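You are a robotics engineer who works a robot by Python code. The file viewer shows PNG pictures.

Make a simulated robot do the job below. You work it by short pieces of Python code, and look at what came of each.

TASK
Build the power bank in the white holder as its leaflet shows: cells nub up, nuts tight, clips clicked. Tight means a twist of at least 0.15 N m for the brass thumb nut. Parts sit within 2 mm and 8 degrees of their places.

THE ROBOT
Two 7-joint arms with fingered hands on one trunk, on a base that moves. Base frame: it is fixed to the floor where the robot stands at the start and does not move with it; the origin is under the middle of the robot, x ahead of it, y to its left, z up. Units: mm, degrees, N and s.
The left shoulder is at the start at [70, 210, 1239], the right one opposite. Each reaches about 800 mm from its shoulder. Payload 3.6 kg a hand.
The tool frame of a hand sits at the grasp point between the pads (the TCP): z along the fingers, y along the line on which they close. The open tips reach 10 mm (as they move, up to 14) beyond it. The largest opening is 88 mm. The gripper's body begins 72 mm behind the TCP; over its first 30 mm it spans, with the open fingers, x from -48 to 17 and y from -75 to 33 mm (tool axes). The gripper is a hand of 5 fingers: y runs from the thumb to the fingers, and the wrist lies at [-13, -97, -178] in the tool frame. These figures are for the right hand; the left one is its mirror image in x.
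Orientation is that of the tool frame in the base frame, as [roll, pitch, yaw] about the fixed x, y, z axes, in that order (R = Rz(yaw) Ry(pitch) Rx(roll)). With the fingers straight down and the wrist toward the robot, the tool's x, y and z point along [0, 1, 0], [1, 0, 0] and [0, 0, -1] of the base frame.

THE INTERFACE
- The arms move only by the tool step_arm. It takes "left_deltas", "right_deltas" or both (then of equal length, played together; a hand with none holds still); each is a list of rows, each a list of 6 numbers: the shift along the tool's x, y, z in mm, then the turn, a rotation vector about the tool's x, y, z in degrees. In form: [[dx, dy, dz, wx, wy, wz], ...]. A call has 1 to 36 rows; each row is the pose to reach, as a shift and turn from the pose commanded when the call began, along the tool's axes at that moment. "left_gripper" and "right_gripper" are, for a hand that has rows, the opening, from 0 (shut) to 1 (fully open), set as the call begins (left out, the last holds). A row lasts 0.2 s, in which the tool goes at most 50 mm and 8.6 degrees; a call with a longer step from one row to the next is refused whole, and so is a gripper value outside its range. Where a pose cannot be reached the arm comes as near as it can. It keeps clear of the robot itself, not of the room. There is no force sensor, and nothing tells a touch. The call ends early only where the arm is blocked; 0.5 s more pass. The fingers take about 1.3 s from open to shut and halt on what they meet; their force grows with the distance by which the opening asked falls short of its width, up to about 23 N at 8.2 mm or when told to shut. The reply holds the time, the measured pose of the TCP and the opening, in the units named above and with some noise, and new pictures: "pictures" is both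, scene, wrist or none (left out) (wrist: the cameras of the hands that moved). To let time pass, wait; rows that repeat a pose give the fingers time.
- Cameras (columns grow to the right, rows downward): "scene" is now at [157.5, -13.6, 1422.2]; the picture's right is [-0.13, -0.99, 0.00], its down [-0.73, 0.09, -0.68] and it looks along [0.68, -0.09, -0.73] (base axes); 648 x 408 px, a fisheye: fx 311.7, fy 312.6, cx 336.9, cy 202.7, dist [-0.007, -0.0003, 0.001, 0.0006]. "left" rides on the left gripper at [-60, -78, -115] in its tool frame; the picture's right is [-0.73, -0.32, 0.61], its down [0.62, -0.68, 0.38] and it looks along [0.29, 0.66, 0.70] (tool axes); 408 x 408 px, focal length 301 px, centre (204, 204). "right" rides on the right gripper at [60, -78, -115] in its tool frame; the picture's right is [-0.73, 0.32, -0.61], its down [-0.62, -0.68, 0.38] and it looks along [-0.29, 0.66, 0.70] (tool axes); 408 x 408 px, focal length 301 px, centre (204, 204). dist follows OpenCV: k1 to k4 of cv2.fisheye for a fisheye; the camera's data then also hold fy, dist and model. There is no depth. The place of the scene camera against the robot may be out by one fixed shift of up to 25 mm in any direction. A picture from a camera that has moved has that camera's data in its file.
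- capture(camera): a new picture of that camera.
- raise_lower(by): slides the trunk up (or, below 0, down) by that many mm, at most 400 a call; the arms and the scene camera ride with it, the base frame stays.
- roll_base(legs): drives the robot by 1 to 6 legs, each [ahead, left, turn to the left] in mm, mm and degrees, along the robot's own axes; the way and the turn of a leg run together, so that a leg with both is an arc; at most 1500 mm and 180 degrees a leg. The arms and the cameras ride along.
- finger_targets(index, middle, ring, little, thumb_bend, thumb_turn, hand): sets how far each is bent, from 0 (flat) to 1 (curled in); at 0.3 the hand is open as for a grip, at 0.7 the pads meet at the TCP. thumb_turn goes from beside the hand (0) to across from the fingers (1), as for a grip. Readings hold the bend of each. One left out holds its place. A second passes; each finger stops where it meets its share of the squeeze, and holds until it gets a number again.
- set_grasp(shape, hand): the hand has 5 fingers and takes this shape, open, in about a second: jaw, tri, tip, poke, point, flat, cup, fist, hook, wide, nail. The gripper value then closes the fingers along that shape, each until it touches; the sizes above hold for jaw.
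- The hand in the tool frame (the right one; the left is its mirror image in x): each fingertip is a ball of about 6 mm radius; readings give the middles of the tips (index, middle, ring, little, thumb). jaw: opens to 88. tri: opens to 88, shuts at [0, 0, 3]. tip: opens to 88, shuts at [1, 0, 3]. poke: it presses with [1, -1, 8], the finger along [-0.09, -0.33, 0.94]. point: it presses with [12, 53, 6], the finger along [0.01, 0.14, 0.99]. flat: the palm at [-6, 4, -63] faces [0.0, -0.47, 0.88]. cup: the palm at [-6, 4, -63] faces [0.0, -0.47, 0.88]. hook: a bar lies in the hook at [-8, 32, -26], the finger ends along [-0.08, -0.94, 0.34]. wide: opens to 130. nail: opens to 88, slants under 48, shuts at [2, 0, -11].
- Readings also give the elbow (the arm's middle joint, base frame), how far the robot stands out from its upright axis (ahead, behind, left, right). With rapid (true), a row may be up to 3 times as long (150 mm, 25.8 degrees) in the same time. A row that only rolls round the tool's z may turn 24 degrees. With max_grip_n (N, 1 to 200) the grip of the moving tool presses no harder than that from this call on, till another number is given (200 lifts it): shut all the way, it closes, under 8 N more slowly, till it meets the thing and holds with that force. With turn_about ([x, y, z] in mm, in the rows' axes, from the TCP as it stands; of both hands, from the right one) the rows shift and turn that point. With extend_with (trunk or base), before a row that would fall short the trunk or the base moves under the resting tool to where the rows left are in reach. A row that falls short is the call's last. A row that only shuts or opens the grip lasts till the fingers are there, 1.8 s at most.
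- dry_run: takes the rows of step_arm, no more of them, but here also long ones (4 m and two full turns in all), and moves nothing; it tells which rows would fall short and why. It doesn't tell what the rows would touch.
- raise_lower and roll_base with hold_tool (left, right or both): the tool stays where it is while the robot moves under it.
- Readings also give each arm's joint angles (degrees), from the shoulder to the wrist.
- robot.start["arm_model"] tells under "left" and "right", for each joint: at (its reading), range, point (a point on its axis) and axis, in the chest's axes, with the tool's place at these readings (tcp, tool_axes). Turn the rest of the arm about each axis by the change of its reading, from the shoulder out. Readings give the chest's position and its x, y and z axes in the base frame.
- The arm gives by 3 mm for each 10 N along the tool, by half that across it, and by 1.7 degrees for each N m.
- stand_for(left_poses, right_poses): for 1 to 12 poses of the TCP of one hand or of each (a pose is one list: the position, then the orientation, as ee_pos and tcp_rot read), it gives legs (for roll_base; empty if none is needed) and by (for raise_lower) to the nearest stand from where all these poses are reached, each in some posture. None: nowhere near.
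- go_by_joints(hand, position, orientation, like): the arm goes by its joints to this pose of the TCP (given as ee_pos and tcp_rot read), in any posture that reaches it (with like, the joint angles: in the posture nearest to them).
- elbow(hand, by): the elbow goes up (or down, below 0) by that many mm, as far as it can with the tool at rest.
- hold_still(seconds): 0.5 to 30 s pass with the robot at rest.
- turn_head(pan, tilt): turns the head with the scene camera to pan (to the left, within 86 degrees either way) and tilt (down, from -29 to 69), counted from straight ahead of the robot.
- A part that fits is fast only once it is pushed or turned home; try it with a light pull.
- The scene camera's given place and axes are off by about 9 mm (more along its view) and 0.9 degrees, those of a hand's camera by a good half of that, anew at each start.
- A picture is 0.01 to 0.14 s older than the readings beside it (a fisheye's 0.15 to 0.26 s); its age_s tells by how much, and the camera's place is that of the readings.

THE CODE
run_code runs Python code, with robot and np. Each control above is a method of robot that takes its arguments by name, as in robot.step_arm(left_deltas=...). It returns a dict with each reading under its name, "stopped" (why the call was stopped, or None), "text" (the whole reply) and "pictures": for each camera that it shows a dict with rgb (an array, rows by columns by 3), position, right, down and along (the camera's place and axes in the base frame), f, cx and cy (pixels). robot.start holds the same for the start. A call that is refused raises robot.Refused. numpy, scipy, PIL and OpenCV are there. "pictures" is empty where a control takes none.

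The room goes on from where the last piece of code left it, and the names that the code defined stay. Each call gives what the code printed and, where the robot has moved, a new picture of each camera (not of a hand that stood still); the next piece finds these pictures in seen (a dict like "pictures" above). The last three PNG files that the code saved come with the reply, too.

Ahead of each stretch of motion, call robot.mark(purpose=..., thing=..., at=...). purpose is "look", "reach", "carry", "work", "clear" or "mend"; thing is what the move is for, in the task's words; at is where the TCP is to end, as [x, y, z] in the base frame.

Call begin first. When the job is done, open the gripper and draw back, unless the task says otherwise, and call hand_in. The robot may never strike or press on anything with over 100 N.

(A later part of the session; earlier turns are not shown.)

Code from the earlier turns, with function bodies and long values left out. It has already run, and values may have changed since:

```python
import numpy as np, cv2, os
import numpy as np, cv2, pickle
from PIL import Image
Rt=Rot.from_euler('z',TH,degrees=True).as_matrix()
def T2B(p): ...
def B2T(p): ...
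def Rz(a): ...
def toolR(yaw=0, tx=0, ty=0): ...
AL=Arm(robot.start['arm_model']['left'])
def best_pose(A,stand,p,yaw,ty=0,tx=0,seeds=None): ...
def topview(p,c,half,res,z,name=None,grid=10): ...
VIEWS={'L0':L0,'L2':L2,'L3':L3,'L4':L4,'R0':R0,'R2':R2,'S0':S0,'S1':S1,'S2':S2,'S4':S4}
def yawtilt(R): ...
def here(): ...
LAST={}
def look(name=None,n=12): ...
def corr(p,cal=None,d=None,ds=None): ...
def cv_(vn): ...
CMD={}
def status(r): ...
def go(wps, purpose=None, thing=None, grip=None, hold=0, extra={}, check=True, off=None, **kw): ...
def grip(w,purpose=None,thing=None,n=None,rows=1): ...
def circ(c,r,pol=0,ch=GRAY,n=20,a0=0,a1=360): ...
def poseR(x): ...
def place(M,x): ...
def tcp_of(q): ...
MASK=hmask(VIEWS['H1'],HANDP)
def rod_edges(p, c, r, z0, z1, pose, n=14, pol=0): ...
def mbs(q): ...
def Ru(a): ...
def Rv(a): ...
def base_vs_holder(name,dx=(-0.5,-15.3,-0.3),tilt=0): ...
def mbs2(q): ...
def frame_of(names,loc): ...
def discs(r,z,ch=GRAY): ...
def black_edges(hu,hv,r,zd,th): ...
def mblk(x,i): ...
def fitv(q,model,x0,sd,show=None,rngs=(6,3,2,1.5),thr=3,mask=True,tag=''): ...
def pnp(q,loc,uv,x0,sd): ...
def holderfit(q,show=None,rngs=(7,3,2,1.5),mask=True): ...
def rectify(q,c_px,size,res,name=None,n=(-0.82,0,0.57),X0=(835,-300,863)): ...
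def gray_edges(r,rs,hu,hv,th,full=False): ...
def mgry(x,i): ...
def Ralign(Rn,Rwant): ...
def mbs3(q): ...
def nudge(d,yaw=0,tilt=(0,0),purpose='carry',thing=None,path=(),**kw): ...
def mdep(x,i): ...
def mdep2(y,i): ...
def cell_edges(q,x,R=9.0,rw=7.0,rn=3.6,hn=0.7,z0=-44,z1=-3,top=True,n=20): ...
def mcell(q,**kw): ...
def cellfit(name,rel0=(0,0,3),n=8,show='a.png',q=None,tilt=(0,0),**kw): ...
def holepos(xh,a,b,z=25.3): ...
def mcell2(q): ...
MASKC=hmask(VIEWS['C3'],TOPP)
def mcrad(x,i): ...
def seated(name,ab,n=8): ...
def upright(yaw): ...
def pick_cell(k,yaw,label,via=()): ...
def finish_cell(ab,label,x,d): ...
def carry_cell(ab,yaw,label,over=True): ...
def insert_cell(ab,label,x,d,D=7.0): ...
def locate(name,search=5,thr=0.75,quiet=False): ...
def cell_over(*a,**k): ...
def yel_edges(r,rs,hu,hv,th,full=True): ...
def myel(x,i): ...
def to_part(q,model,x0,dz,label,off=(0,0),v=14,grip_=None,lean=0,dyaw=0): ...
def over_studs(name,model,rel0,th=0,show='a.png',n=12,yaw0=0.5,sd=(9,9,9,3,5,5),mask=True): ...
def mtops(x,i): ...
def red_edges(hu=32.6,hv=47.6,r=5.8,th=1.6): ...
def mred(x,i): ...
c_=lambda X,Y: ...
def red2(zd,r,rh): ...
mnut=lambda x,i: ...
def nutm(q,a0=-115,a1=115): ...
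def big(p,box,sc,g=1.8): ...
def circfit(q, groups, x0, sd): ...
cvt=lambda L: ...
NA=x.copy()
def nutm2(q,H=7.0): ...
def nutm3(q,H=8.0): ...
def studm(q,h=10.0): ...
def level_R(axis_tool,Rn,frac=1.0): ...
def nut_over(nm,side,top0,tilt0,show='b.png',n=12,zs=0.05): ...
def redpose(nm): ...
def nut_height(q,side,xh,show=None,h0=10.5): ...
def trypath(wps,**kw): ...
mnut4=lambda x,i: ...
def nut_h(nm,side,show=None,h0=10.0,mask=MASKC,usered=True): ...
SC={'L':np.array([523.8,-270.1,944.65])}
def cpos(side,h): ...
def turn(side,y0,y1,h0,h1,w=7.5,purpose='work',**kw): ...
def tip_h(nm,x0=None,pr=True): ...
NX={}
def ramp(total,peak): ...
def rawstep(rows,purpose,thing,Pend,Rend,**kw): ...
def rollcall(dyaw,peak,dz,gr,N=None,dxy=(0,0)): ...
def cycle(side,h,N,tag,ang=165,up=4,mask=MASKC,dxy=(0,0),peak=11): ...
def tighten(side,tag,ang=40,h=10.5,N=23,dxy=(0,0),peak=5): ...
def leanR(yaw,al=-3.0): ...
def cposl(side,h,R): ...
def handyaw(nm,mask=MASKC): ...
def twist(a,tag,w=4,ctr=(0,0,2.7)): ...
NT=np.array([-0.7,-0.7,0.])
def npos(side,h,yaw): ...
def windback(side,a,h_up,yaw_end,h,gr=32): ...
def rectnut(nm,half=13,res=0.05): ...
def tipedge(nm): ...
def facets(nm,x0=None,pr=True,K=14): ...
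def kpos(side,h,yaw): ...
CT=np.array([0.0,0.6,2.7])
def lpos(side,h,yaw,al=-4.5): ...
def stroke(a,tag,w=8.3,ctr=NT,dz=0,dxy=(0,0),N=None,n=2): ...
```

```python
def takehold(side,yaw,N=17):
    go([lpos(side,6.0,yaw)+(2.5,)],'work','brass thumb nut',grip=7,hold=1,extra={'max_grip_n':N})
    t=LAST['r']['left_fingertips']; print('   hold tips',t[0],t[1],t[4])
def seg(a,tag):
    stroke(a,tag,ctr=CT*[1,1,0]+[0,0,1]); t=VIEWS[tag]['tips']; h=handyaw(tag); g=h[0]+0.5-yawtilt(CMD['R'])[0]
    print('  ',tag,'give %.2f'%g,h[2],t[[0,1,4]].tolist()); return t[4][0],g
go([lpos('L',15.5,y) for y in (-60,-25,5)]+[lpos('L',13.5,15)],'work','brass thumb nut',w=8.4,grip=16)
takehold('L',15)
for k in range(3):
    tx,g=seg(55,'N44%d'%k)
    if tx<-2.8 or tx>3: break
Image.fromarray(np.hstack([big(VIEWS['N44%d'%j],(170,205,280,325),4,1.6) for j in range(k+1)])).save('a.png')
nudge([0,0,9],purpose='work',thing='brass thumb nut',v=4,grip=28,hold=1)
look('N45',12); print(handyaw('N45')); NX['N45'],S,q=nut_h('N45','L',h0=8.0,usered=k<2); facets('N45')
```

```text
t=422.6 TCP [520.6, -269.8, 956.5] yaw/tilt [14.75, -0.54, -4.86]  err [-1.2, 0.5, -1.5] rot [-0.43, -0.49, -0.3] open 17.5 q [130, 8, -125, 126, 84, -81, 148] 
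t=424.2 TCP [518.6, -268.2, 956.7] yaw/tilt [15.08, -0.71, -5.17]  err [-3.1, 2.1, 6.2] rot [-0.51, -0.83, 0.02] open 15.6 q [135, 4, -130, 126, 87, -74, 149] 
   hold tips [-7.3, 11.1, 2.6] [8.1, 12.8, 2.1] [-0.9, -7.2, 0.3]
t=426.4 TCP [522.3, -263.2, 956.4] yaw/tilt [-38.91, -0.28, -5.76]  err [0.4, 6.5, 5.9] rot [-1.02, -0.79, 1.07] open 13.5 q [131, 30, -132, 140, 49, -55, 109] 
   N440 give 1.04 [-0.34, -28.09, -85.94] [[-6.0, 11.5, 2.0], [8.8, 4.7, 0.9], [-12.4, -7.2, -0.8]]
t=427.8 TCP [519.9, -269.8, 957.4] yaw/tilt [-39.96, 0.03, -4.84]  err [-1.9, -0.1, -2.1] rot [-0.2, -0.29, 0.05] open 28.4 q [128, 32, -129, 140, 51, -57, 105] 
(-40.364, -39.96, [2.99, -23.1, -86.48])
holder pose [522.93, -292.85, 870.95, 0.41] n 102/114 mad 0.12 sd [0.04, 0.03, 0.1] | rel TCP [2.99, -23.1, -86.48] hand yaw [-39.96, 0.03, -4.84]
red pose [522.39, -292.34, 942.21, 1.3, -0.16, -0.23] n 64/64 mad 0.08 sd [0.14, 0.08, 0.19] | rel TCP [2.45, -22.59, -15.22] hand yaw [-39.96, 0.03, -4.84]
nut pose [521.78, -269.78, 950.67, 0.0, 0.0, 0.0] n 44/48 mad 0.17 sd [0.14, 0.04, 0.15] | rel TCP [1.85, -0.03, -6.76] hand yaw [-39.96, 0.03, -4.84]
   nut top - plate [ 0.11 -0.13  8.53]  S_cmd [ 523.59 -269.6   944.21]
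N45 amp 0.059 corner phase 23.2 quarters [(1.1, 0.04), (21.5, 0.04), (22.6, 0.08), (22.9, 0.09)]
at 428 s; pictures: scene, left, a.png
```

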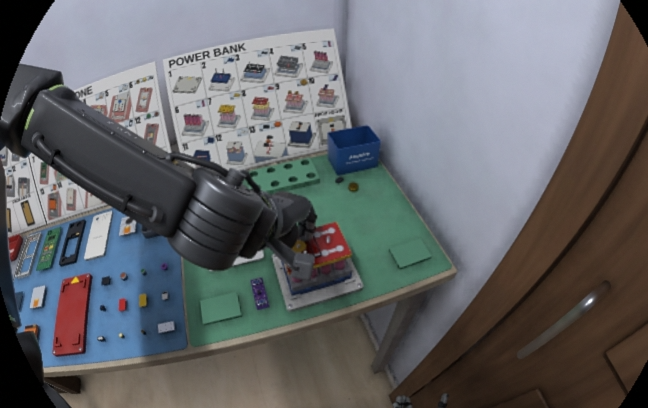

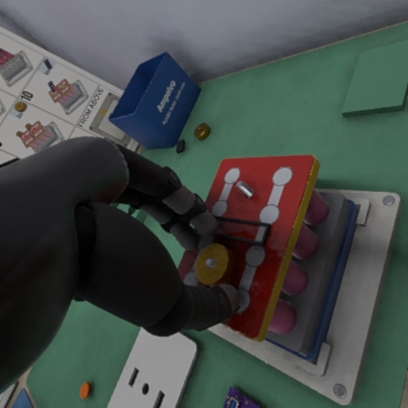

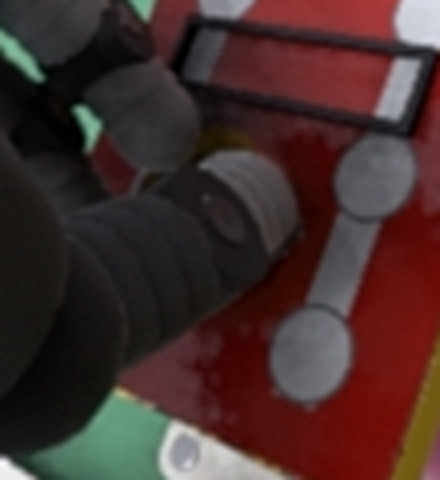

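```python
for n_,o in (('N0','a.png'),('N4','b.png')):
    q=cv_(n_); topview(q,(735,-445),(75,80),0.2,862.3,o,10)
    x=fitv(q,nutm(q),np.r_[697.8,-428,870.2,0,0,0],[5,5,0,0,0,0],mask=None,tag='nutB',rngs=(8,4,2,1.5))
ims=[np.asarray(Image.open(n).convert('RGB')) for n in ('a.png','b.png')]; Image.fromarray(np.clip(np.hstack(ims)*1.3,0,255).astype(np.uint8)).save('a.png'); os.remove('b.png')
for yaw,ty in ((-90,0),(-90,-12),(-90,12),(-75,-12),(-75,12)):
    m=best_pose(AL,(118,-165,23,1129),np.array([698,-428,858.]),yaw,ty); R=toolR(yaw,0,ty); print(yaw,ty,np.round(m[0],1),np.round(m[1]) if m[1] is not None else None,'wrist',B2T(R@[13,-97,-178]).round(),'little',B2T(R@[48,10,-50]).round(),'cam',B2T(R@[-60,-78,-115]).round())
```

```text
nutB pose [697.37, -427.66, 870.2, 0.0, 0.0, 0.0] n 25/46 mad 0.55 sd [0.1, 0.09, 0.0] | rel TCP [32.33, -164.98, -35.89] hand yaw [-29.98, -0.13, -0.38]
nutB pose [699.01, -429.58, 870.2, 0.0, 0.0, 0.0] n 25/46 mad 0.53 sd [0.12, 0.11, 0.0] | rel TCP [30.37, -162.93, -22.02] hand yaw [-45.08, -0.01, -0.09]
-90 0 33.5 [  85.   10. -101.   50.  117.  -46.  -39.] wrist [ 13.  97. 178.] little [ 48. -10.  50.] cam [-60.  78. 115.]
-90 -12 20.6 [  84.   -0. -109.   24.  143.  -60.  -54.] wrist [ 50.  97. 171.] little [ 57. -10.  39.] cam [-35.  78. 125.]
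-90 12 38.3 [ 82.  15. -95.  64.  88. -42. -22.] wrist [-24.  97. 177.] little [ 37. -10.  59.] cam [-83.  78. 100.]
-75 -12 34.0 [ 83.  11. -99.  48. 118. -46. -23.] wrist [ 23. 107. 171.] little [58.  5. 39.] cam [-54.  66. 125.]
-75 12 37.6 [ 83.  15. -97.  69.  71. -43.   7.] wrist [-49.  87. 177.] little [38. -0. 59.] cam [-100.   54.  100.]
at 428 s; pictures: a.png
```

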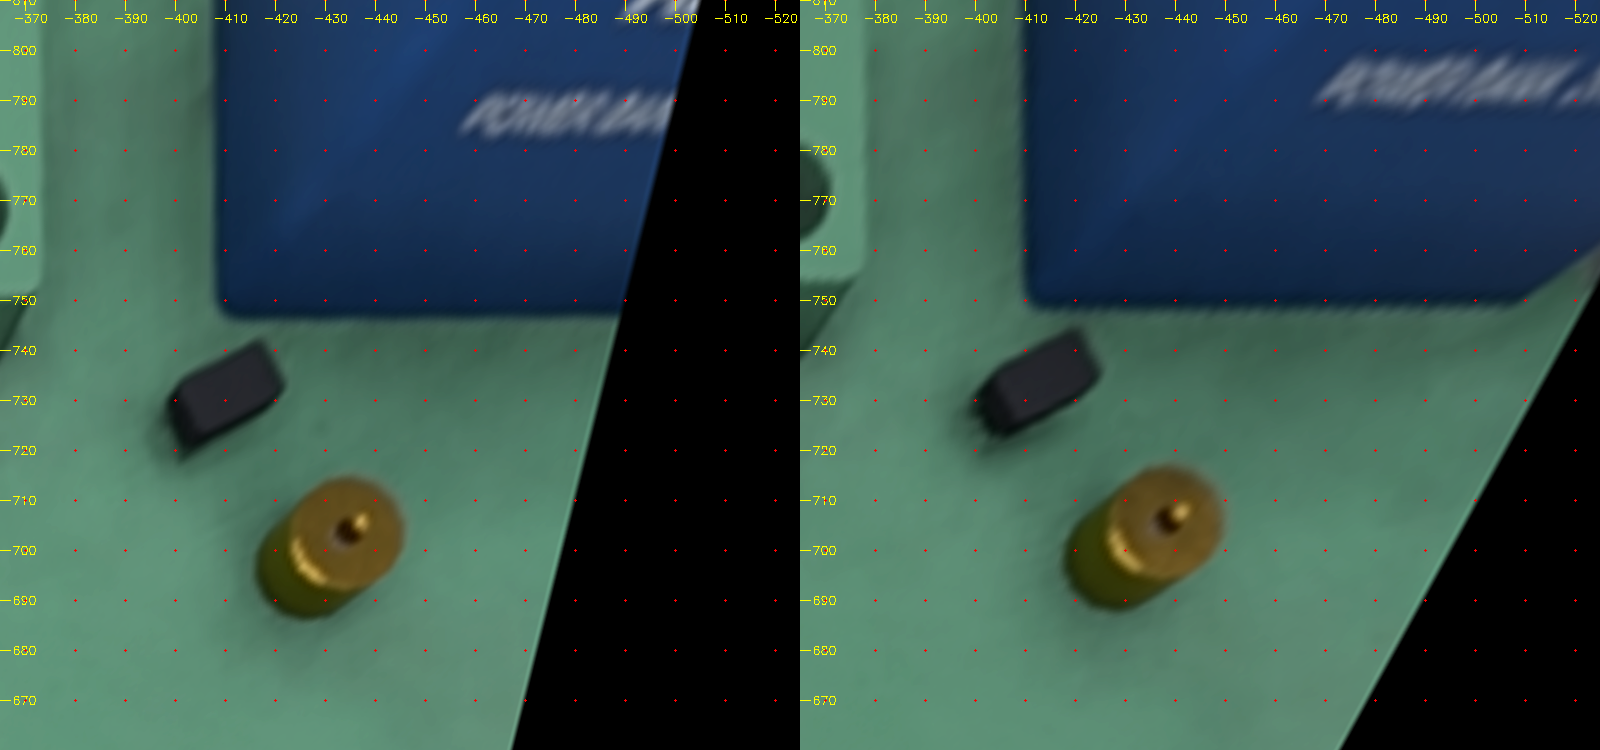

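```python
P0=CMD['P']+CMD['off']
go([(P0+[0,0,16],CMD['R']),(np.array([560,-315,985.]),toolR(-55,0,2))],'clear','brass thumb nut',v=20)
r=robot.set_grasp(shape='nail',hand='left'); status(r)
NBp=np.array([698.0,-428.3,870.2]); RB_=toolR(-88,0,7); tipc=np.array([-1.2,-0.7,-11.3])
T=NBp+[0,0,-0.7]-B2T(RB_@tipc); print(T)
go([(np.array([640,-395,972.]),toolR(-75,0,6),30),(T+[-12,2,62],RB_,22),(T+[-2.5,0,24],RB_,10)],'reach','brass thumb nut',grip=32,v=30,hold=1)
p=look('M0',12); q=corr(p)
x=fitv(q,nutm(q),np.r_[NBp,0,0,0],[5,5,2,0,0,0],show='b.png',mask=None,tag='nut',rngs=(10,6,3,2,1.5)); print(p['tips'][[0,4]].tolist())
Image.fromarray(big(p,(0,0,408,408),2,1.3)).save('a.png')
```

```text
t=429.5 TCP [558.5, -315.3, 984.1] yaw/tilt [-55.03, 1.93, -0.39]  err [-2.0, 0.5, -2.9] rot [-0.36, -0.17, -0.03] open 28.9 q [129, 29, -126, 122, 72, -42, 70] 
t=430.4 TCP [558.6, -315.4, 984.3] yaw/tilt [-54.99, 1.93, -0.43]  err [-1.9, 0.4, -2.7] rot [-0.39, -0.19, 0.01] open 80.3 q [129, 29, -126, 122, 71, -42, 70] 
[ 700.59104414 -428.90994543  858.4304717 ]
t=433.9 TCP [698.2, -428.6, 883.6] yaw/tilt [-88.2, 7.22, -0.02]  err [-0.4, 1.1, -0.9] rot [-0.01, -0.22, -0.2] open 32.7 q [92, 13, -109, 62, 110, -38, -26] 
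nut pose [697.94, -426.62, 871.95, 0.0, 0.0, 0.0] n 36/38 mad 0.20 sd [0.34, 0.38, 0.56] | rel TCP [-0.22, 1.98, -11.62] hand yaw [-88.2, 7.22, -0.02]
[[-1.3, 22.9, -10.7], [-1.1, -22.9, -11.6]]
at 434 s; pictures: scene, left, b.png, a.png
```

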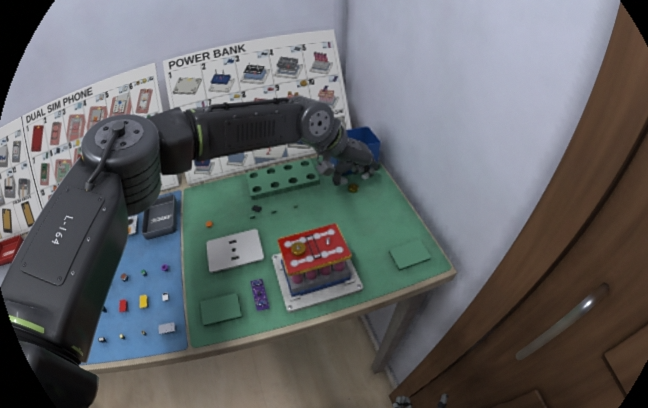

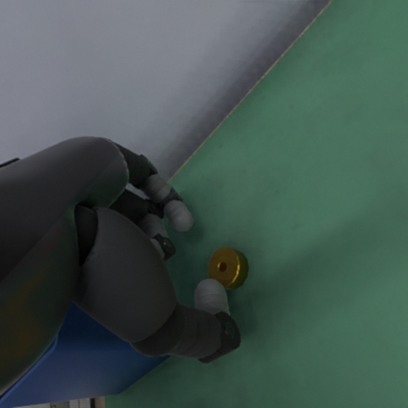

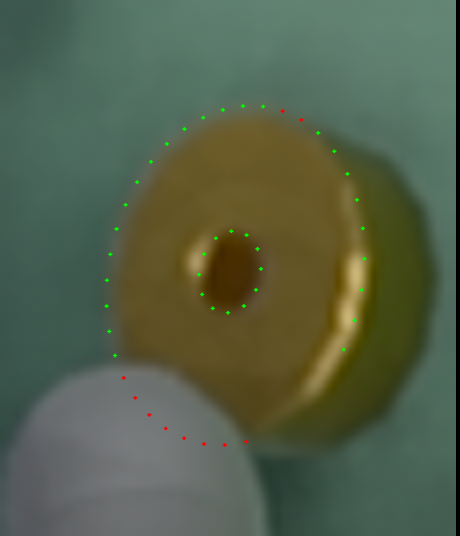

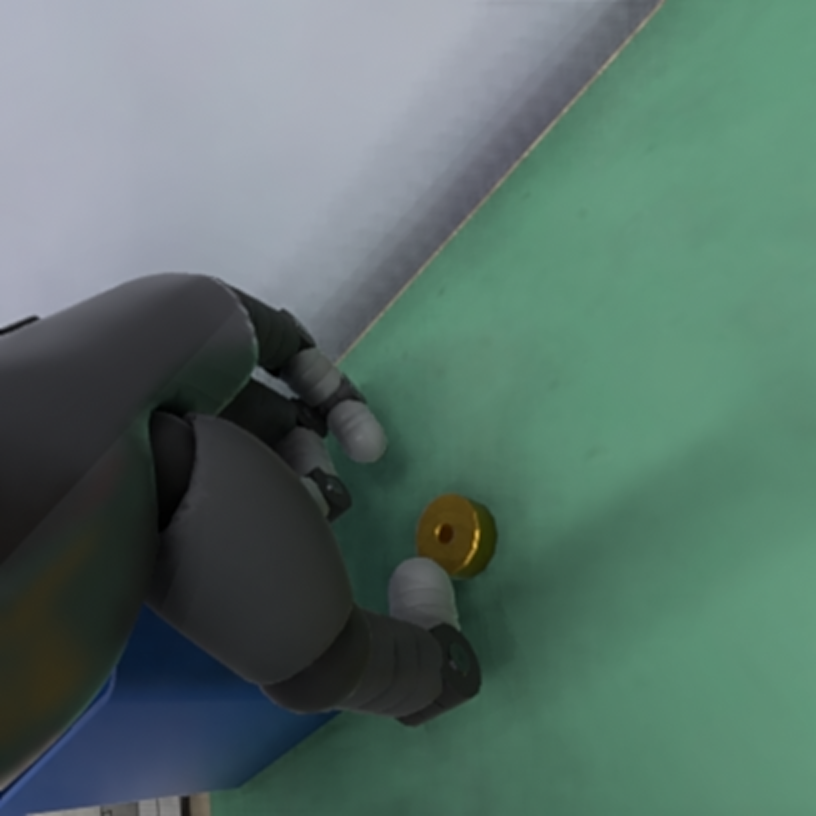

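```python
def nutm5(q):
    def m(x,i):
        dd=np.array(x[:2])-B2T(q['position'])[:2]; a=np.degrees(np.arctan2(dd[1],dd[0]))-x[3]
        return place(np.vstack([circ((0,0,0),10.9,-1,(.5,0,-.5),28,a-105,a+100),circ((0,0,0),2.65,1,(0,1,0),12,0,330),circ((0,0,-8),10.9,-1,(.5,0,-.5),10,a+130,a+240)]),x)
    return m
for n_,z in (('N4',870),('N5',869),('M0',871)):
    q=cv_(n_); x=fitv(q,nutm5(q),np.r_[(NBp if n_=='M0' else NA)[:2],z,0,0,0],[5,5,3,0,0,0],show='b.png',mask=None,tag=n_,rngs=(6,3,2,1.5))
x[2]=0.5*(x[2]+871.0); x=fitv(q,nutm5(q),x,[5,5,0,0,0,0],mask=None,tag='fixed z')
Pn,Rn=tcp_of(q); d=x[:3]+[0,0,-0.3]-B2T(Rn@tipc)-Pn+[0,0,0.7]; print(d); P0=CMD['P']+CMD['off']; R0=CMD['R']
go([(P0+d*[1,1,0.55],R0),(P0+d+[0,0,4],R0,8),(P0+d,R0,3)],'reach','brass thumb nut',v=8,hold=1)
NB_=x.copy(); p=look('M1',12); q=corr(p)
x=fitv(q,nutm(q),NB_,[5,5,2,0,0,0],mask=None,tag='R',rngs=(6,3,2,1.5)); Pn,Rn=tcp_of(q); print(Rn.T@T2B(x[:3]-Pn))
x=fitv(q,nutm5(q),NB_,[5,5,2,0,0,0],show='b.png',mask=None,tag='R-B',rngs=(6,3,2,1.5)); print(Rn.T@T2B(x[:3]-Pn),p['tips'][[0,4]].tolist())
Image.fromarray(big(p,(120,140,300,340),4)).save('a.png')
```

```text
N4 pose [671.55, -265.38, 867.88, 0.0, 0.0, 0.0] n 42/43 mad 0.12 sd [0.34, 0.07, 0.47] | rel TCP [2.9, 1.27, -24.34] hand yaw [-45.08, -0.01, -0.09]
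N5 pose [670.49, -264.45, 867.34, 0.0, 0.0, 0.0] n 49/50 mad 0.15 sd [0.26, 0.06, 0.29] | rel TCP [0.61, -0.24, 9.59] hand yaw [-45.16, -0.03, 0.01]
M0 pose [700.69, -429.41, 867.38, 0.0, 0.0, 0.0] n 43/43 mad 0.11 sd [0.25, 0.27, 0.41] | rel TCP [2.54, -0.82, -16.19] hand yaw [-88.2, 7.22, -0.02]
fixed z pose [699.62, -428.21, 869.19, 0.0, 0.0, 0.0] n 40/43 mad 0.23 sd [0.06, 0.05, 0.0] | rel TCP [1.47, 0.39, -14.38] hand yaw [-88.2, 7.22, -0.02]
[  4.09972788  -0.23614245 -25.04418752]
t=435.5 TCP [702.4, -429.9, 858.4] yaw/tilt [-88.23, 7.16, -0.04]  err [-0.2, 0.1, -1.0] rot [-0.03, -0.16, -0.23] open 32.7 q [89, 12, -108, 58, 110, -37, -29] 
R pose [697.82, -427.39, 870.54, 0.0, 0.0, 0.0] n 43/45 mad 0.18 sd [0.24, 0.26, 0.32] | rel TCP [-4.63, 2.5, 12.12] hand yaw [-88.23, 7.16, -0.04]
[ -3.0042972   -2.63816339 -12.58936964]
R-B pose [699.73, -429.26, 867.96, 0.0, 0.0, 0.0] n 49/50 mad 0.17 sd [0.19, 0.2, 0.26] | rel TCP [-2.71, 0.63, 9.54] hand yaw [-88.23, 7.16, -0.04]
[-1.48447953 -0.71046964 -9.80021639] [[-1.3, 22.9, -10.7], [-1.1, -22.9, -11.6]]
at 435 s; pictures: scene, left, b.png, a.png
```

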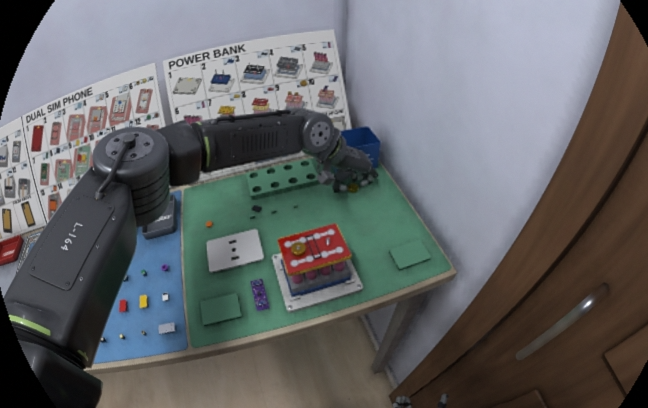

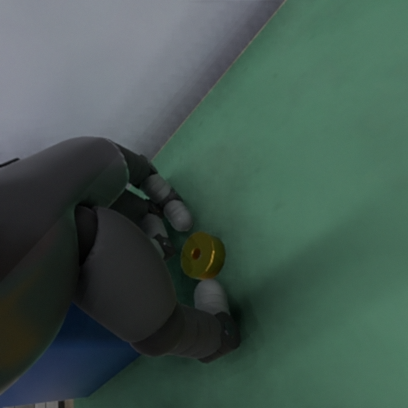

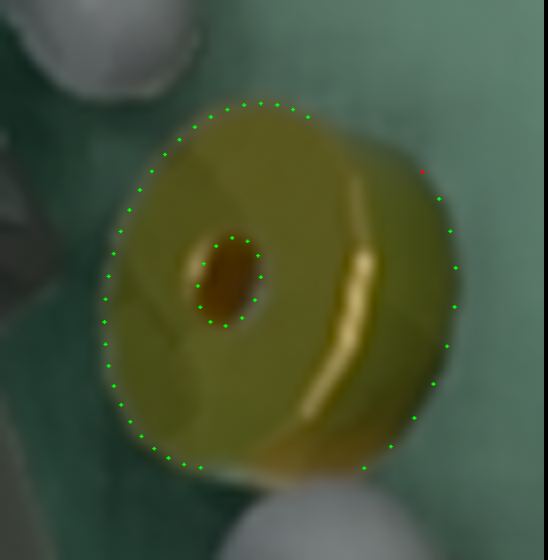

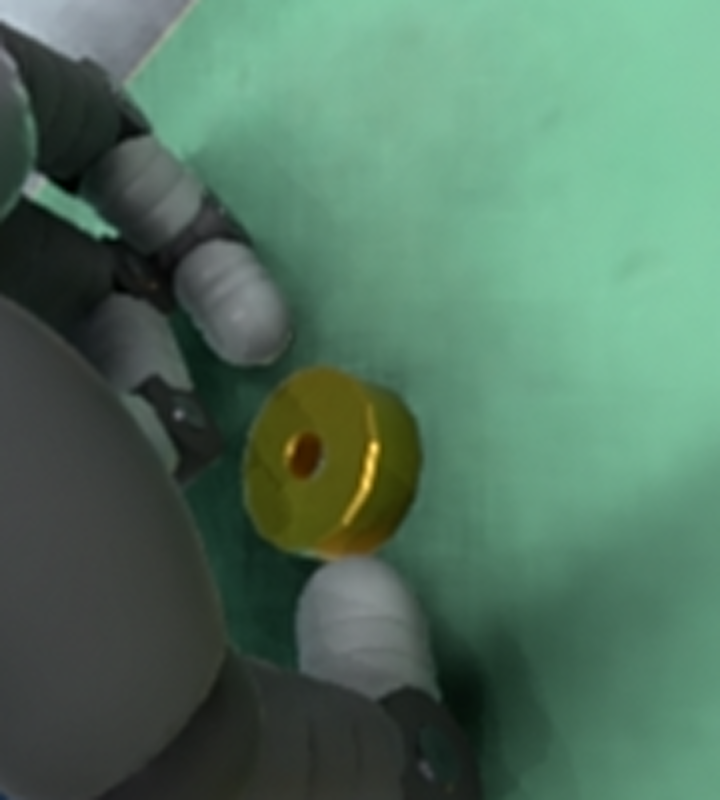

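```python
nudge([-1.2,1.0,-1.2],purpose='reach',thing='brass thumb nut',v=2)
grip(0,'reach','brass thumb nut',6)
p=look('M2',6); print(p['tips'][[0,4]].tolist())
nudge([-3,0,28],purpose='carry',thing='brass thumb nut',v=8,path=[(0,0,8)])
p=look('M3',12); q=corr(p); Pn,Rn=tcp_of(q); print(p['tips'][[0,4]].tolist())
x=fitv(q,nutm3(q,8),np.r_[Pn+B2T(Rn@[-1.2,-0.65,-11.8]),-88,0,0],[3,3,0.05,0,15,15],show='b.png',mask=None,tag='nut',thr=2)
print('  tool',(Rn.T@T2B(x[:3]-Pn)).round(2),'axis in tool',(Rn.T@Rt@poseR(x)@[0,0,1]*57.3).round(1))
Image.fromarray(np.hstack([big(VIEWS[n],(150,200,260,320),6,1.8) for n in ('M2','M3')])).save('a.png')
```

```text
t=436.0 TCP [701.0, -429.6, 857.8] yaw/tilt [-88.17, 7.13, -0.2]  err [-0.5, -0.7, -0.4] rot [-0.2, -0.13, -0.17] open 33.1 q [89, 12, -108, 59, 109, -36, -28] 
t=437.5 TCP [699.8, -428.5, 857.6] yaw/tilt [-88.14, 7.11, -0.05]  err [-1.6, 0.4, -0.6] rot [-0.05, -0.11, -0.14] open 18.3 q [89, 12, -108, 59, 109, -37, -28] 
   tips [-2.1, 14.3, -10.6] [-1.6, -15.6, -11.3] bend [0.72, 0.95, 0.97, 0.98, 0.5, 1.0]
[[-2.1, 14.3, -10.6], [-1.6, -15.6, -11.3]]
t=438.9 TCP [697.2, -428.4, 885.3] yaw/tilt [-88.3, 7.11, -0.12]  err [-1.3, 0.6, -0.9] rot [-0.12, -0.11, -0.3] open 16.5 q [92, 13, -109, 62, 110, -38, -26] 
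[[-2.1, 14.3, -10.6], [-1.0, -15.7, -11.3]]
nut pose [695.39, -427.85, 896.82, -88.0, -3.34, 1.94] n 44/56 mad 0.36 sd [0.06, 0.08, 0.05] | rel TCP [-1.79, 0.53, 11.54] hand yaw [-88.3, 7.11, -0.12]
  tool [ -0.33  -0.56 -11.68] axis in tool [ 10.4   2.  -56.3]
at 439 s; pictures: scene, left, b.png, a.png
```

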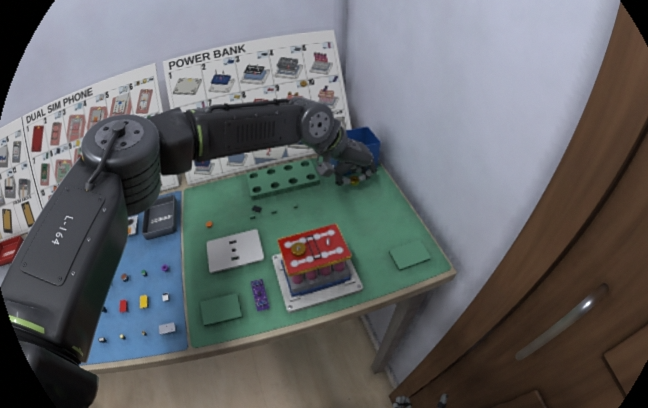

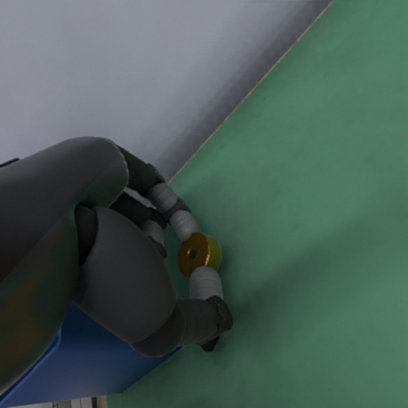

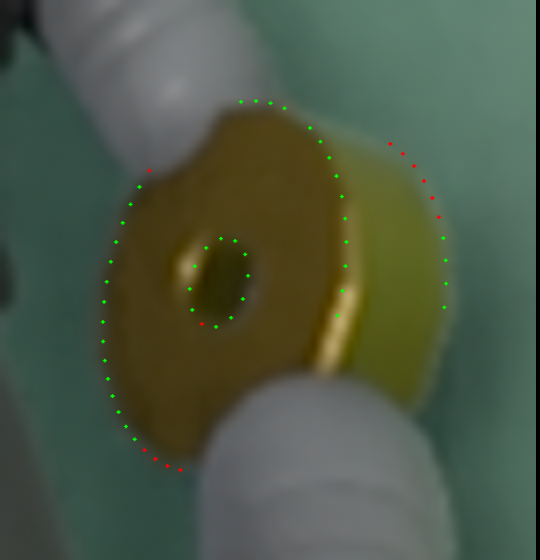

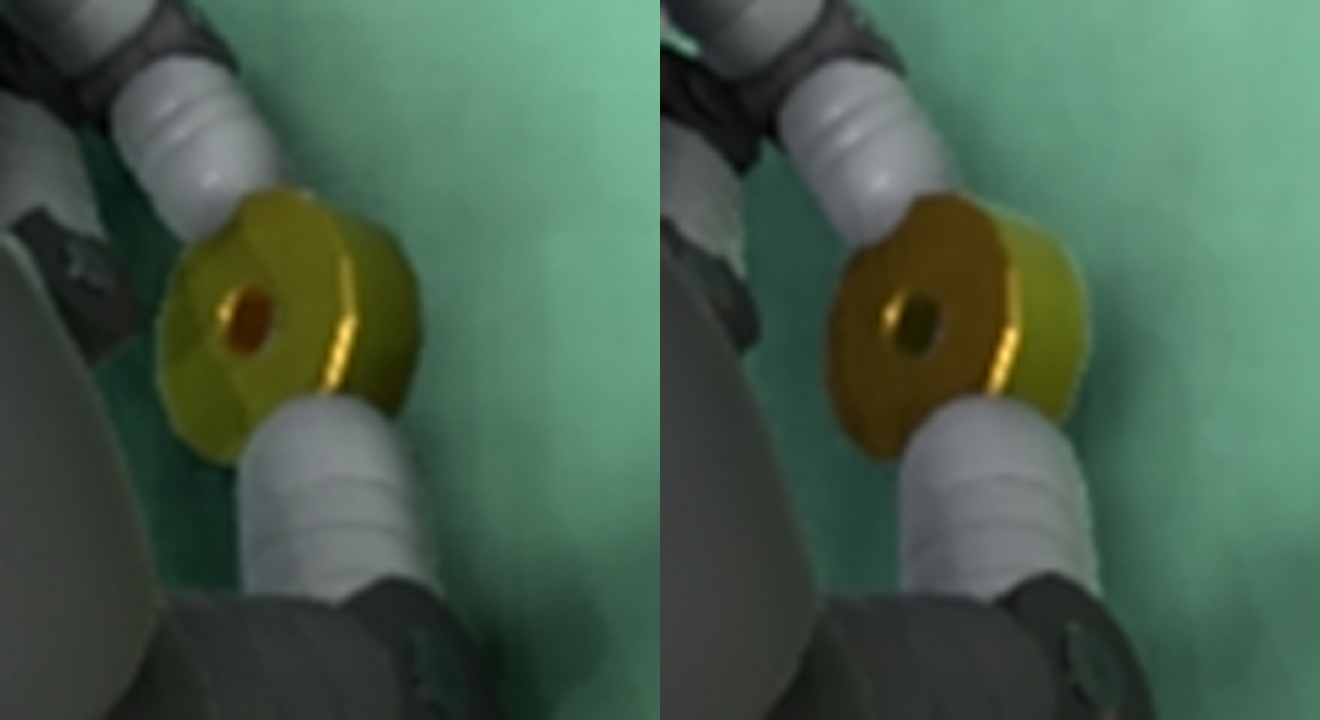

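```python
P0=CMD['P']+CMD['off']; R0=CMD['R']; SC['R']=np.array([523.3,-315.7,944.4]); Rf=toolR(25,0,10.5); NB=np.array([-1.8,-0.85,-3.8])
T=cpos('R',10.6+16)-B2T(Rf@NB)
go([(P0+[-10,3,45],R0,22),(np.array([650,-395,978.]),toolR(-60,0,9),35),(np.array([580,-340,992.]),toolR(-10,0,10),32),(T+[4,-2,8],Rf,14),(T,Rf,5)],'carry','brass thumb nut',hold=1,v=35,w=7)
x,S,B,q=nut_over('M4','R',[-0.3,-0.56,-11.7],(-1,0))
Image.fromarray(big(q,(120,160,380,360),3,1.4)).save('a.png')
```

```text
t=443.7 TCP [522.0, -311.2, 966.2] yaw/tilt [24.83, 9.97, 0.16]  err [-1.0, 2.0, -1.4] rot [-0.55, -0.08, -0.17] open 16.3 q [132, -5, -128, 105, 108, -80, 133] 
holder pose [521.74, -290.87, 870.88, 0.46] n 94/122 mad 0.15 sd [0.03, 0.05, 0.12] | rel TCP [-0.24, 20.29, -95.33] hand yaw [24.83, 9.97, 0.16]
red pose [521.5, -290.76, 942.0, 1.27, -0.05, -0.15] n 21/21 mad 0.08 sd [0.36, 0.32, 0.5] | rel TCP [-0.48, 20.4, -24.21] hand yaw [24.83, 9.97, 0.16]
nut pose [522.52, -314.46, 977.67, 24.83, -0.07, 1.54] n 46/56 mad 0.25 sd [0.06, 0.07, 0.05] | rel TCP [0.53, -3.31, 11.46] hand yaw [24.83, 9.97, 0.16]
  tool [ -1.19  -0.94 -11.84] axis in tool [ 10.    1.4 -56.4] | nut bottom - stud tip [ 0.54 -0.51 17.65] top-stud [ 0.73 -0.41 25.64] tips [[-2.1, 14.3, -10.6], [-3.0, -16.4, -11.8]]
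at 444 s; pictures: scene, left, b.png, a.png
```

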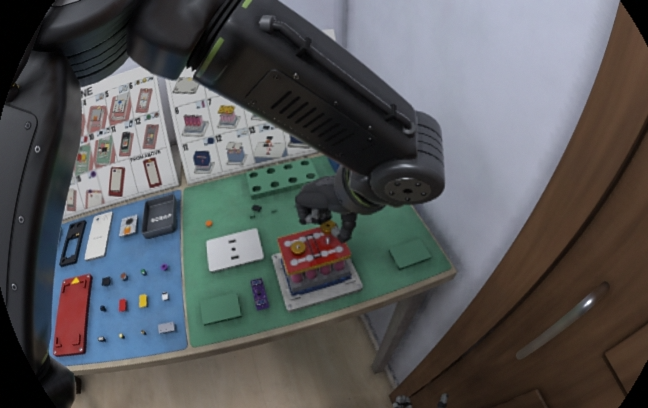

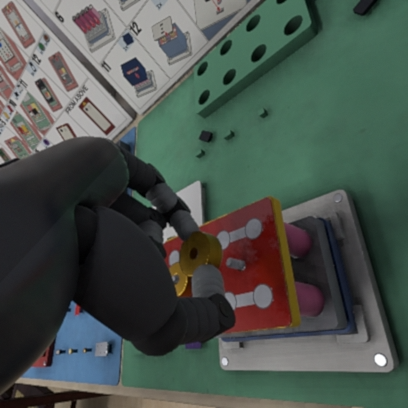

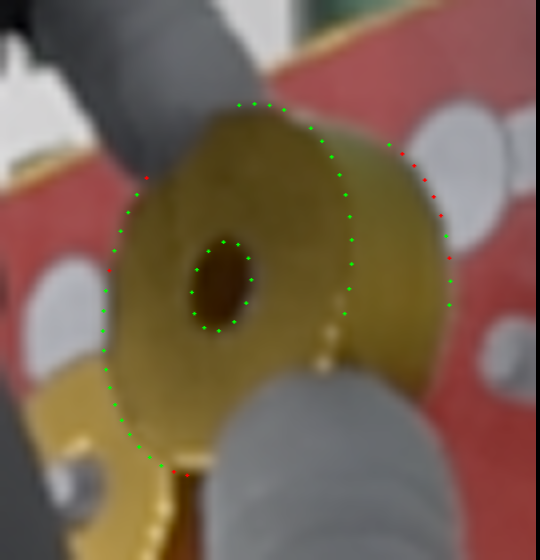

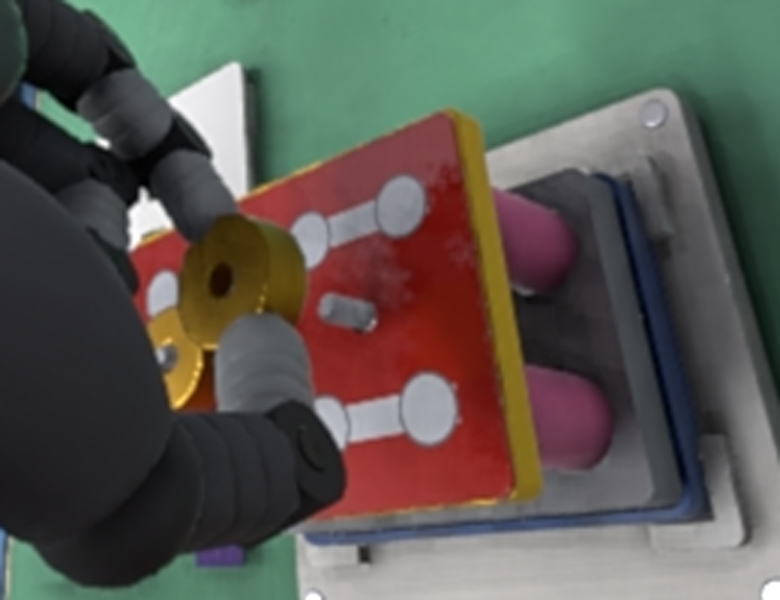

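```python
xh=holderfit(q,mask=MASKC)
xs=fitv(q,studm(q,10.7),np.r_[S[:2],xh[2]+71.1+10.7,0,0,0],[1.5,1.5,0.05,0,0,0],mask=None,show='c.png',tag='stud',rngs=(3,2,1.5)); SH=xs[:3]-xh[:3]; print('stud - holder',SH.round(2),'nut bottom - stud',(B-xs[:3]).round(2))
Sm=0.7*xs[:3]+0.3*np.r_[S[:2],xs[2]]; SH=Sm-xh[:3]; d=Sm+[0,0,2.0]-B
nudge(d,purpose='carry',thing='brass thumb nut',path=[d*[1,1,0.5]],v=5,hold=1)
def nut_over2(nm,top0,show='b.png'):
    p=look(nm,10); q=corr(p); Pn,Rn=tcp_of(q); yw=yawtilt(Rn)[0]; xh=holderfit(q,mask=MASKC)
    x=fitv(q,nutm3(q,8),np.r_[Pn+B2T(Rn@np.array(top0)),yw,0,0],[3,3,0.05,0,15,15],show=show,mask=None,tag='nut',thr=2)
    S=xh[:3]+SH; B=x[:3]+poseR(x)@[0,0,-8]
    print('  tool',(Rn.T@T2B(x[:3]-Pn)).round(2),'axis in tool',(Rn.T@Rt@poseR(x)@[0,0,1]*57.3).round(1),'| nut bottom - stud tip',(B-S).round(2),'top-stud',(x[:3]-S).round(2),'tips',p['tips'][[0,4]].tolist())
    return x,S,B,q
x,S,B,q=nut_over2('M5',[-1.2,-0.9,-11.8])
```

```text
holder pose [521.74, -290.87, 870.88, 0.46] n 94/122 mad 0.15 sd [0.03, 0.05, 0.12] | rel TCP [-0.24, 20.29, -95.33] hand yaw [24.83, 9.97, 0.16]
stud pose [521.9, -314.86, 952.68, 0.0, 0.0, 0.0] n 28/28 mad 0.17 sd [0.05, 0.09, 0.05] | rel TCP [-0.08, -3.71, -13.53] hand yaw [24.83, 9.97, 0.16]
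stud - holder [  0.15 -24.    81.8 ] nut bottom - stud [ 0.43  0.3  16.99]
t=445.1 TCP [521.1, -312.4, 948.6] yaw/tilt [24.75, 9.88, 0.07]  err [-1.4, 0.8, -4.0] rot [-0.59, -0.2, -0.25] open 16.3 q [129, -5, -128, 105, 106, -80, 135] 
holder pose [521.98, -291.21, 869.89, 0.42] n 91/115 mad 0.13 sd [0.03, 0.05, 0.11] | rel TCP [0.84, 21.16, -78.73] hand yaw [24.75, 9.88, 0.07]
nut pose [521.79, -314.73, 960.03, 24.75, -5.61, -5.41] n 31/45 mad 0.34 sd [0.08, 0.08, 0.05] | rel TCP [0.65, -2.36, 11.41] hand yaw [24.75, 9.88, 0.07]
  tool [ -0.42  -0.41 -11.66] axis in tool [ 15.3  -5.5 -55. ] | nut bottom - stud tip [ 0.7  -0.16  0.41] top-stud [-0.31  0.23  8.34] tips [[-2.1, 14.3, -10.6], [-1.0, -15.0, -12.0]]
at 445 s; pictures: scene, left, c.png, b.png
```

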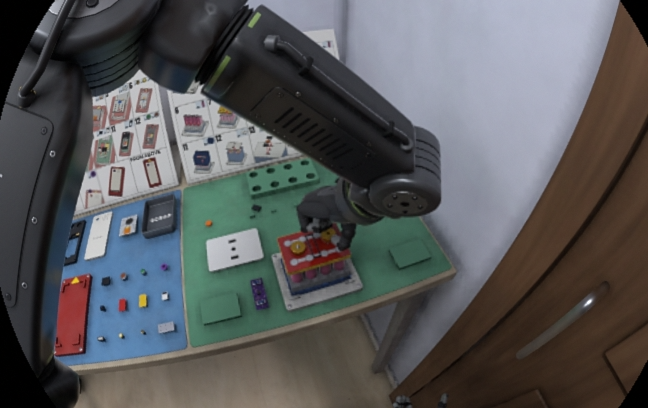

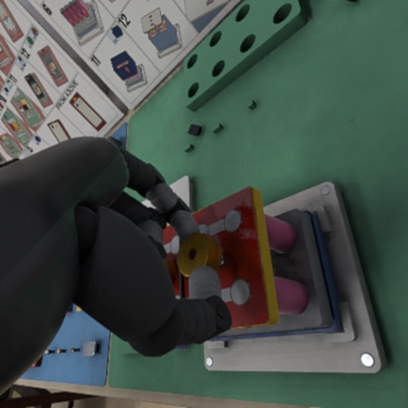

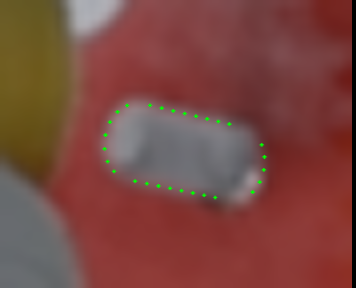

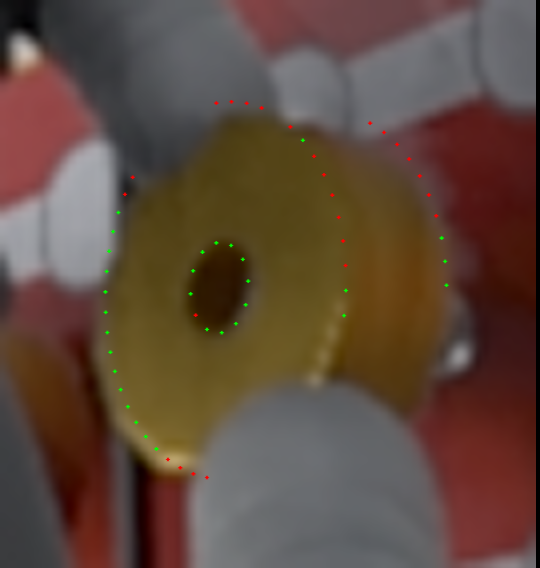

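```python
nudge([0.3,-0.2,-8.2],purpose='carry',thing='brass thumb nut',path=[(0.3,-0.2,-1.5)],v=2,hold=1)
x,S,B,q=nut_over2('M6',[-0.8,-0.6,-11.8])
Image.fromarray(np.hstack([big(VIEWS[n],(150,200,260,320),6,1.8) for n in ('M5','M6')])).save('a.png')
```

```text
t=446.7 TCP [521.2, -311.6, 943.5] yaw/tilt [24.85, 9.95, 0.05]  err [-1.7, 1.7, -0.9] rot [-0.52, -0.19, -0.15] open 16.3 q [128, -5, -129, 105, 105, -80, 136] 
holder pose [521.71, -291.11, 872.43, 0.48] n 92/113 mad 0.11 sd [0.03, 0.05, 0.11] | rel TCP [0.5, 20.53, -71.09] hand yaw [24.85, 9.95, 0.05]
nut pose [521.18, -315.06, 955.01, 24.85, -4.0, 0.06] n 30/51 mad 0.36 sd [0.07, 0.08, 0.05] | rel TCP [-0.04, -3.42, 11.48] hand yaw [24.85, 9.95, 0.05]
  tool [ -1.06  -1.48 -11.84] axis in tool [ 13.8   0.  -55.6] | nut bottom - stud tip [-0.43 -0.71 -7.21] top-stud [-0.66 -0.2   0.77] tips [[-2.3, 13.2, -9.8], [-2.2, -15.2, -12.2]]
at 447 s; pictures: scene, left, b.png, a.png
```

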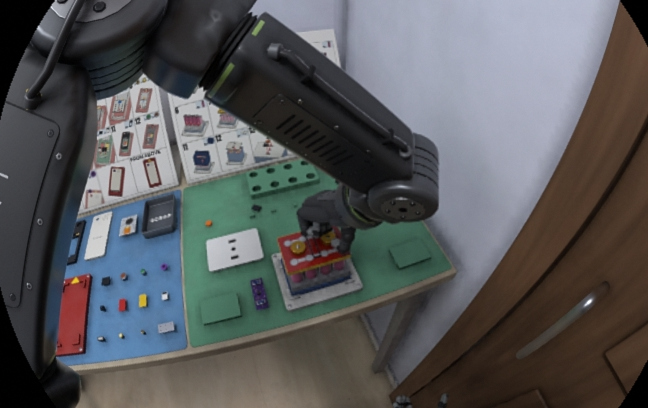

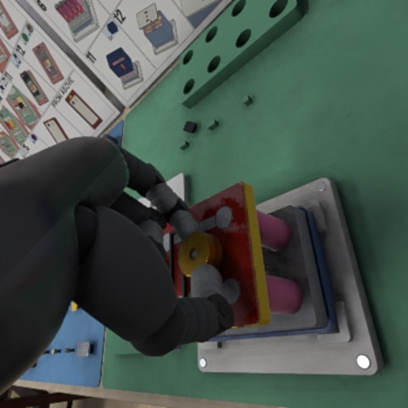

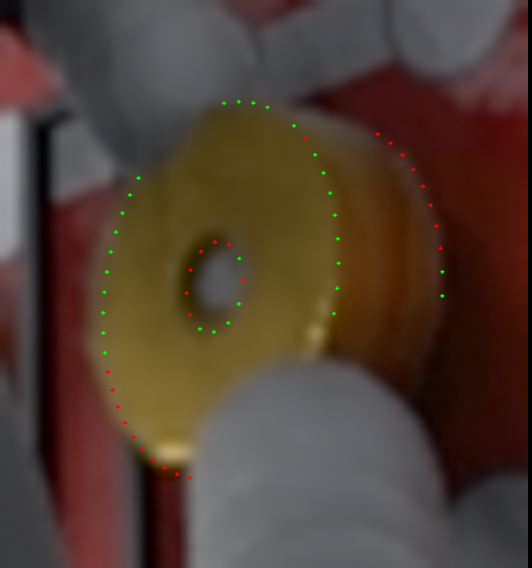

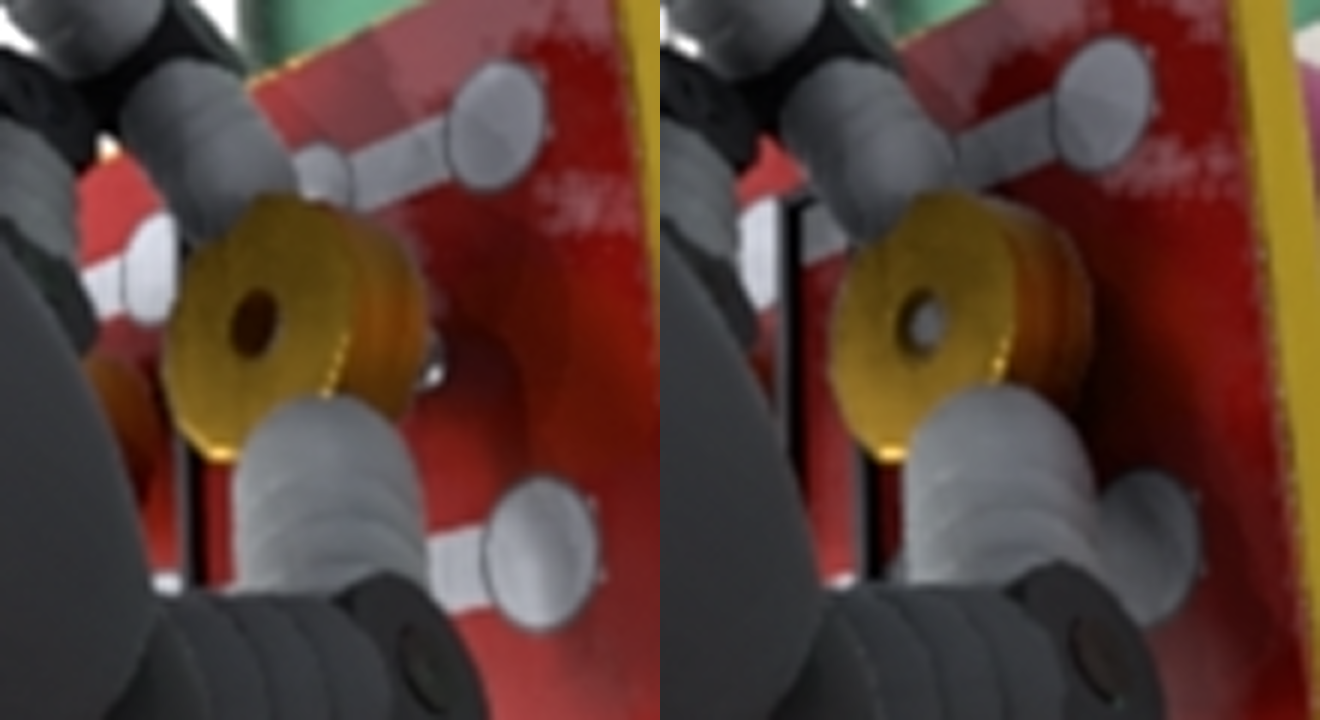

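```python
P0=CMD['P']+CMD['off']; R0=CMD['R']; NBt=np.array([-1.2,-0.9,-11.5]); C=P0+B2T(R0@NBt); wps=[]
for a,l in ((20,9),(40,6.5),(60,4.5),(77,3)):
    R=toolR(25-a,0,l); wps.append((C+[0,0,-0.2]-B2T(R@NBt),R))
go(wps,'work','brass thumb nut',w=7)
print(LAST['r']['left_fingertips'][0],LAST['r']['left_fingertips'][4]); look('M7g',3)
P0=CMD['P']+CMD['off']; R0=CMD['R']
for ye in (30,25,20,15):
    wps=[(P0+[0,0,0.5],R0,0.2),(P0+[0,0,12],R0,6),(cpos('R',20),toolR(-25)),(cpos('R',23),toolR(ye))]
    t_=trypath(wps,w=8.3); print(ye,t_[0],t_[1][:60])
    if 'every row' in t_[1]: break
go(wps,'work','brass thumb nut',w=8.3,grip=33); YE=ye
r=robot.set_grasp(shape='tri',hand='left'); status(r)
def tip2(nm):
    s_,pr,pa,im=tipedge(nm); base=np.median(pr[s_>4.4]); i=np.where((pr>(pr[s_>0.5].max()+base)/2))[0].max(); return (s_[i]-1.75)/pa
look('M7',12); NX['M7'],S,q=nut_h('M7','R',h0=11,mask=MASK); facets('M7'); print('tip',tip2('M7'))
Image.fromarray(np.hstack([big(VIEWS['M7g'],(150,200,260,320),6,1.8),big(q,(170,205,280,325),6,1.5)])).save('a.png')
```

```text
t=449.9 TCP [523.0, -314.9, 941.2] yaw/tilt [-52.19, 2.82, -0.25]  err [-2.4, 1.4, -2.6] rot [-0.31, -0.01, -0.19] open 16.7 q [126, 23, -128, 128, 57, -47, 90] 
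[-2.3, 13.2, -9.8] [-1.9, -15.4, -10.7]
30 16 every row is in reach
left fingertips at the last pose, as n
t=454.4 TCP [520.7, -315.6, 963.5] yaw/tilt [29.66, -0.38, 0.1]  err [-2.6, 0.1, -3.9] rot [-0.38, -0.11, -0.34] open 33.2 q [132, -2, -126, 110, 102, -78, 147] 
t=455.3 TCP [520.6, -315.5, 963.3] yaw/tilt [29.65, -0.35, 0.07]  err [-2.7, 0.2, -4.1] rot [-0.34, -0.11, -0.35] open 76.6 q [132, -2, -126, 110, 102, -78, 148] 
holder pose [522.02, -292.13, 869.99, 0.44] n 79/98 mad 0.14 sd [0.05, 0.05, 0.13] | rel TCP [1.42, 23.4, -93.36] hand yaw [29.65, -0.35, 0.07]
red pose [521.5, -292.02, 940.93, 1.22, -0.04, -0.28] n 53/55 mad 0.09 sd [0.09, 0.14, 0.23] | rel TCP [0.89, 23.51, -22.41] hand yaw [29.65, -0.35, 0.07]
nut pose [522.02, -315.27, 951.57, 0.0, 0.0, 0.0] n 46/48 mad 0.22 sd [0.07, 0.12, 0.19] | rel TCP [1.42, 0.26, -11.77] hand yaw [29.65, -0.35, 0.07]
   nut top - plate [ 0.23  0.05 10.63]  S_cmd [ 524.49 -315.49  945.  ]
M7 amp 0.067 corner phase 14.0 quarters [(15.7, 0.07), (14.7, 0.12), (13.6, 0.09), (6.7, 0.04)]
tip -0.5848554920209625
at 456 s; pictures: scene, left, a.png
```

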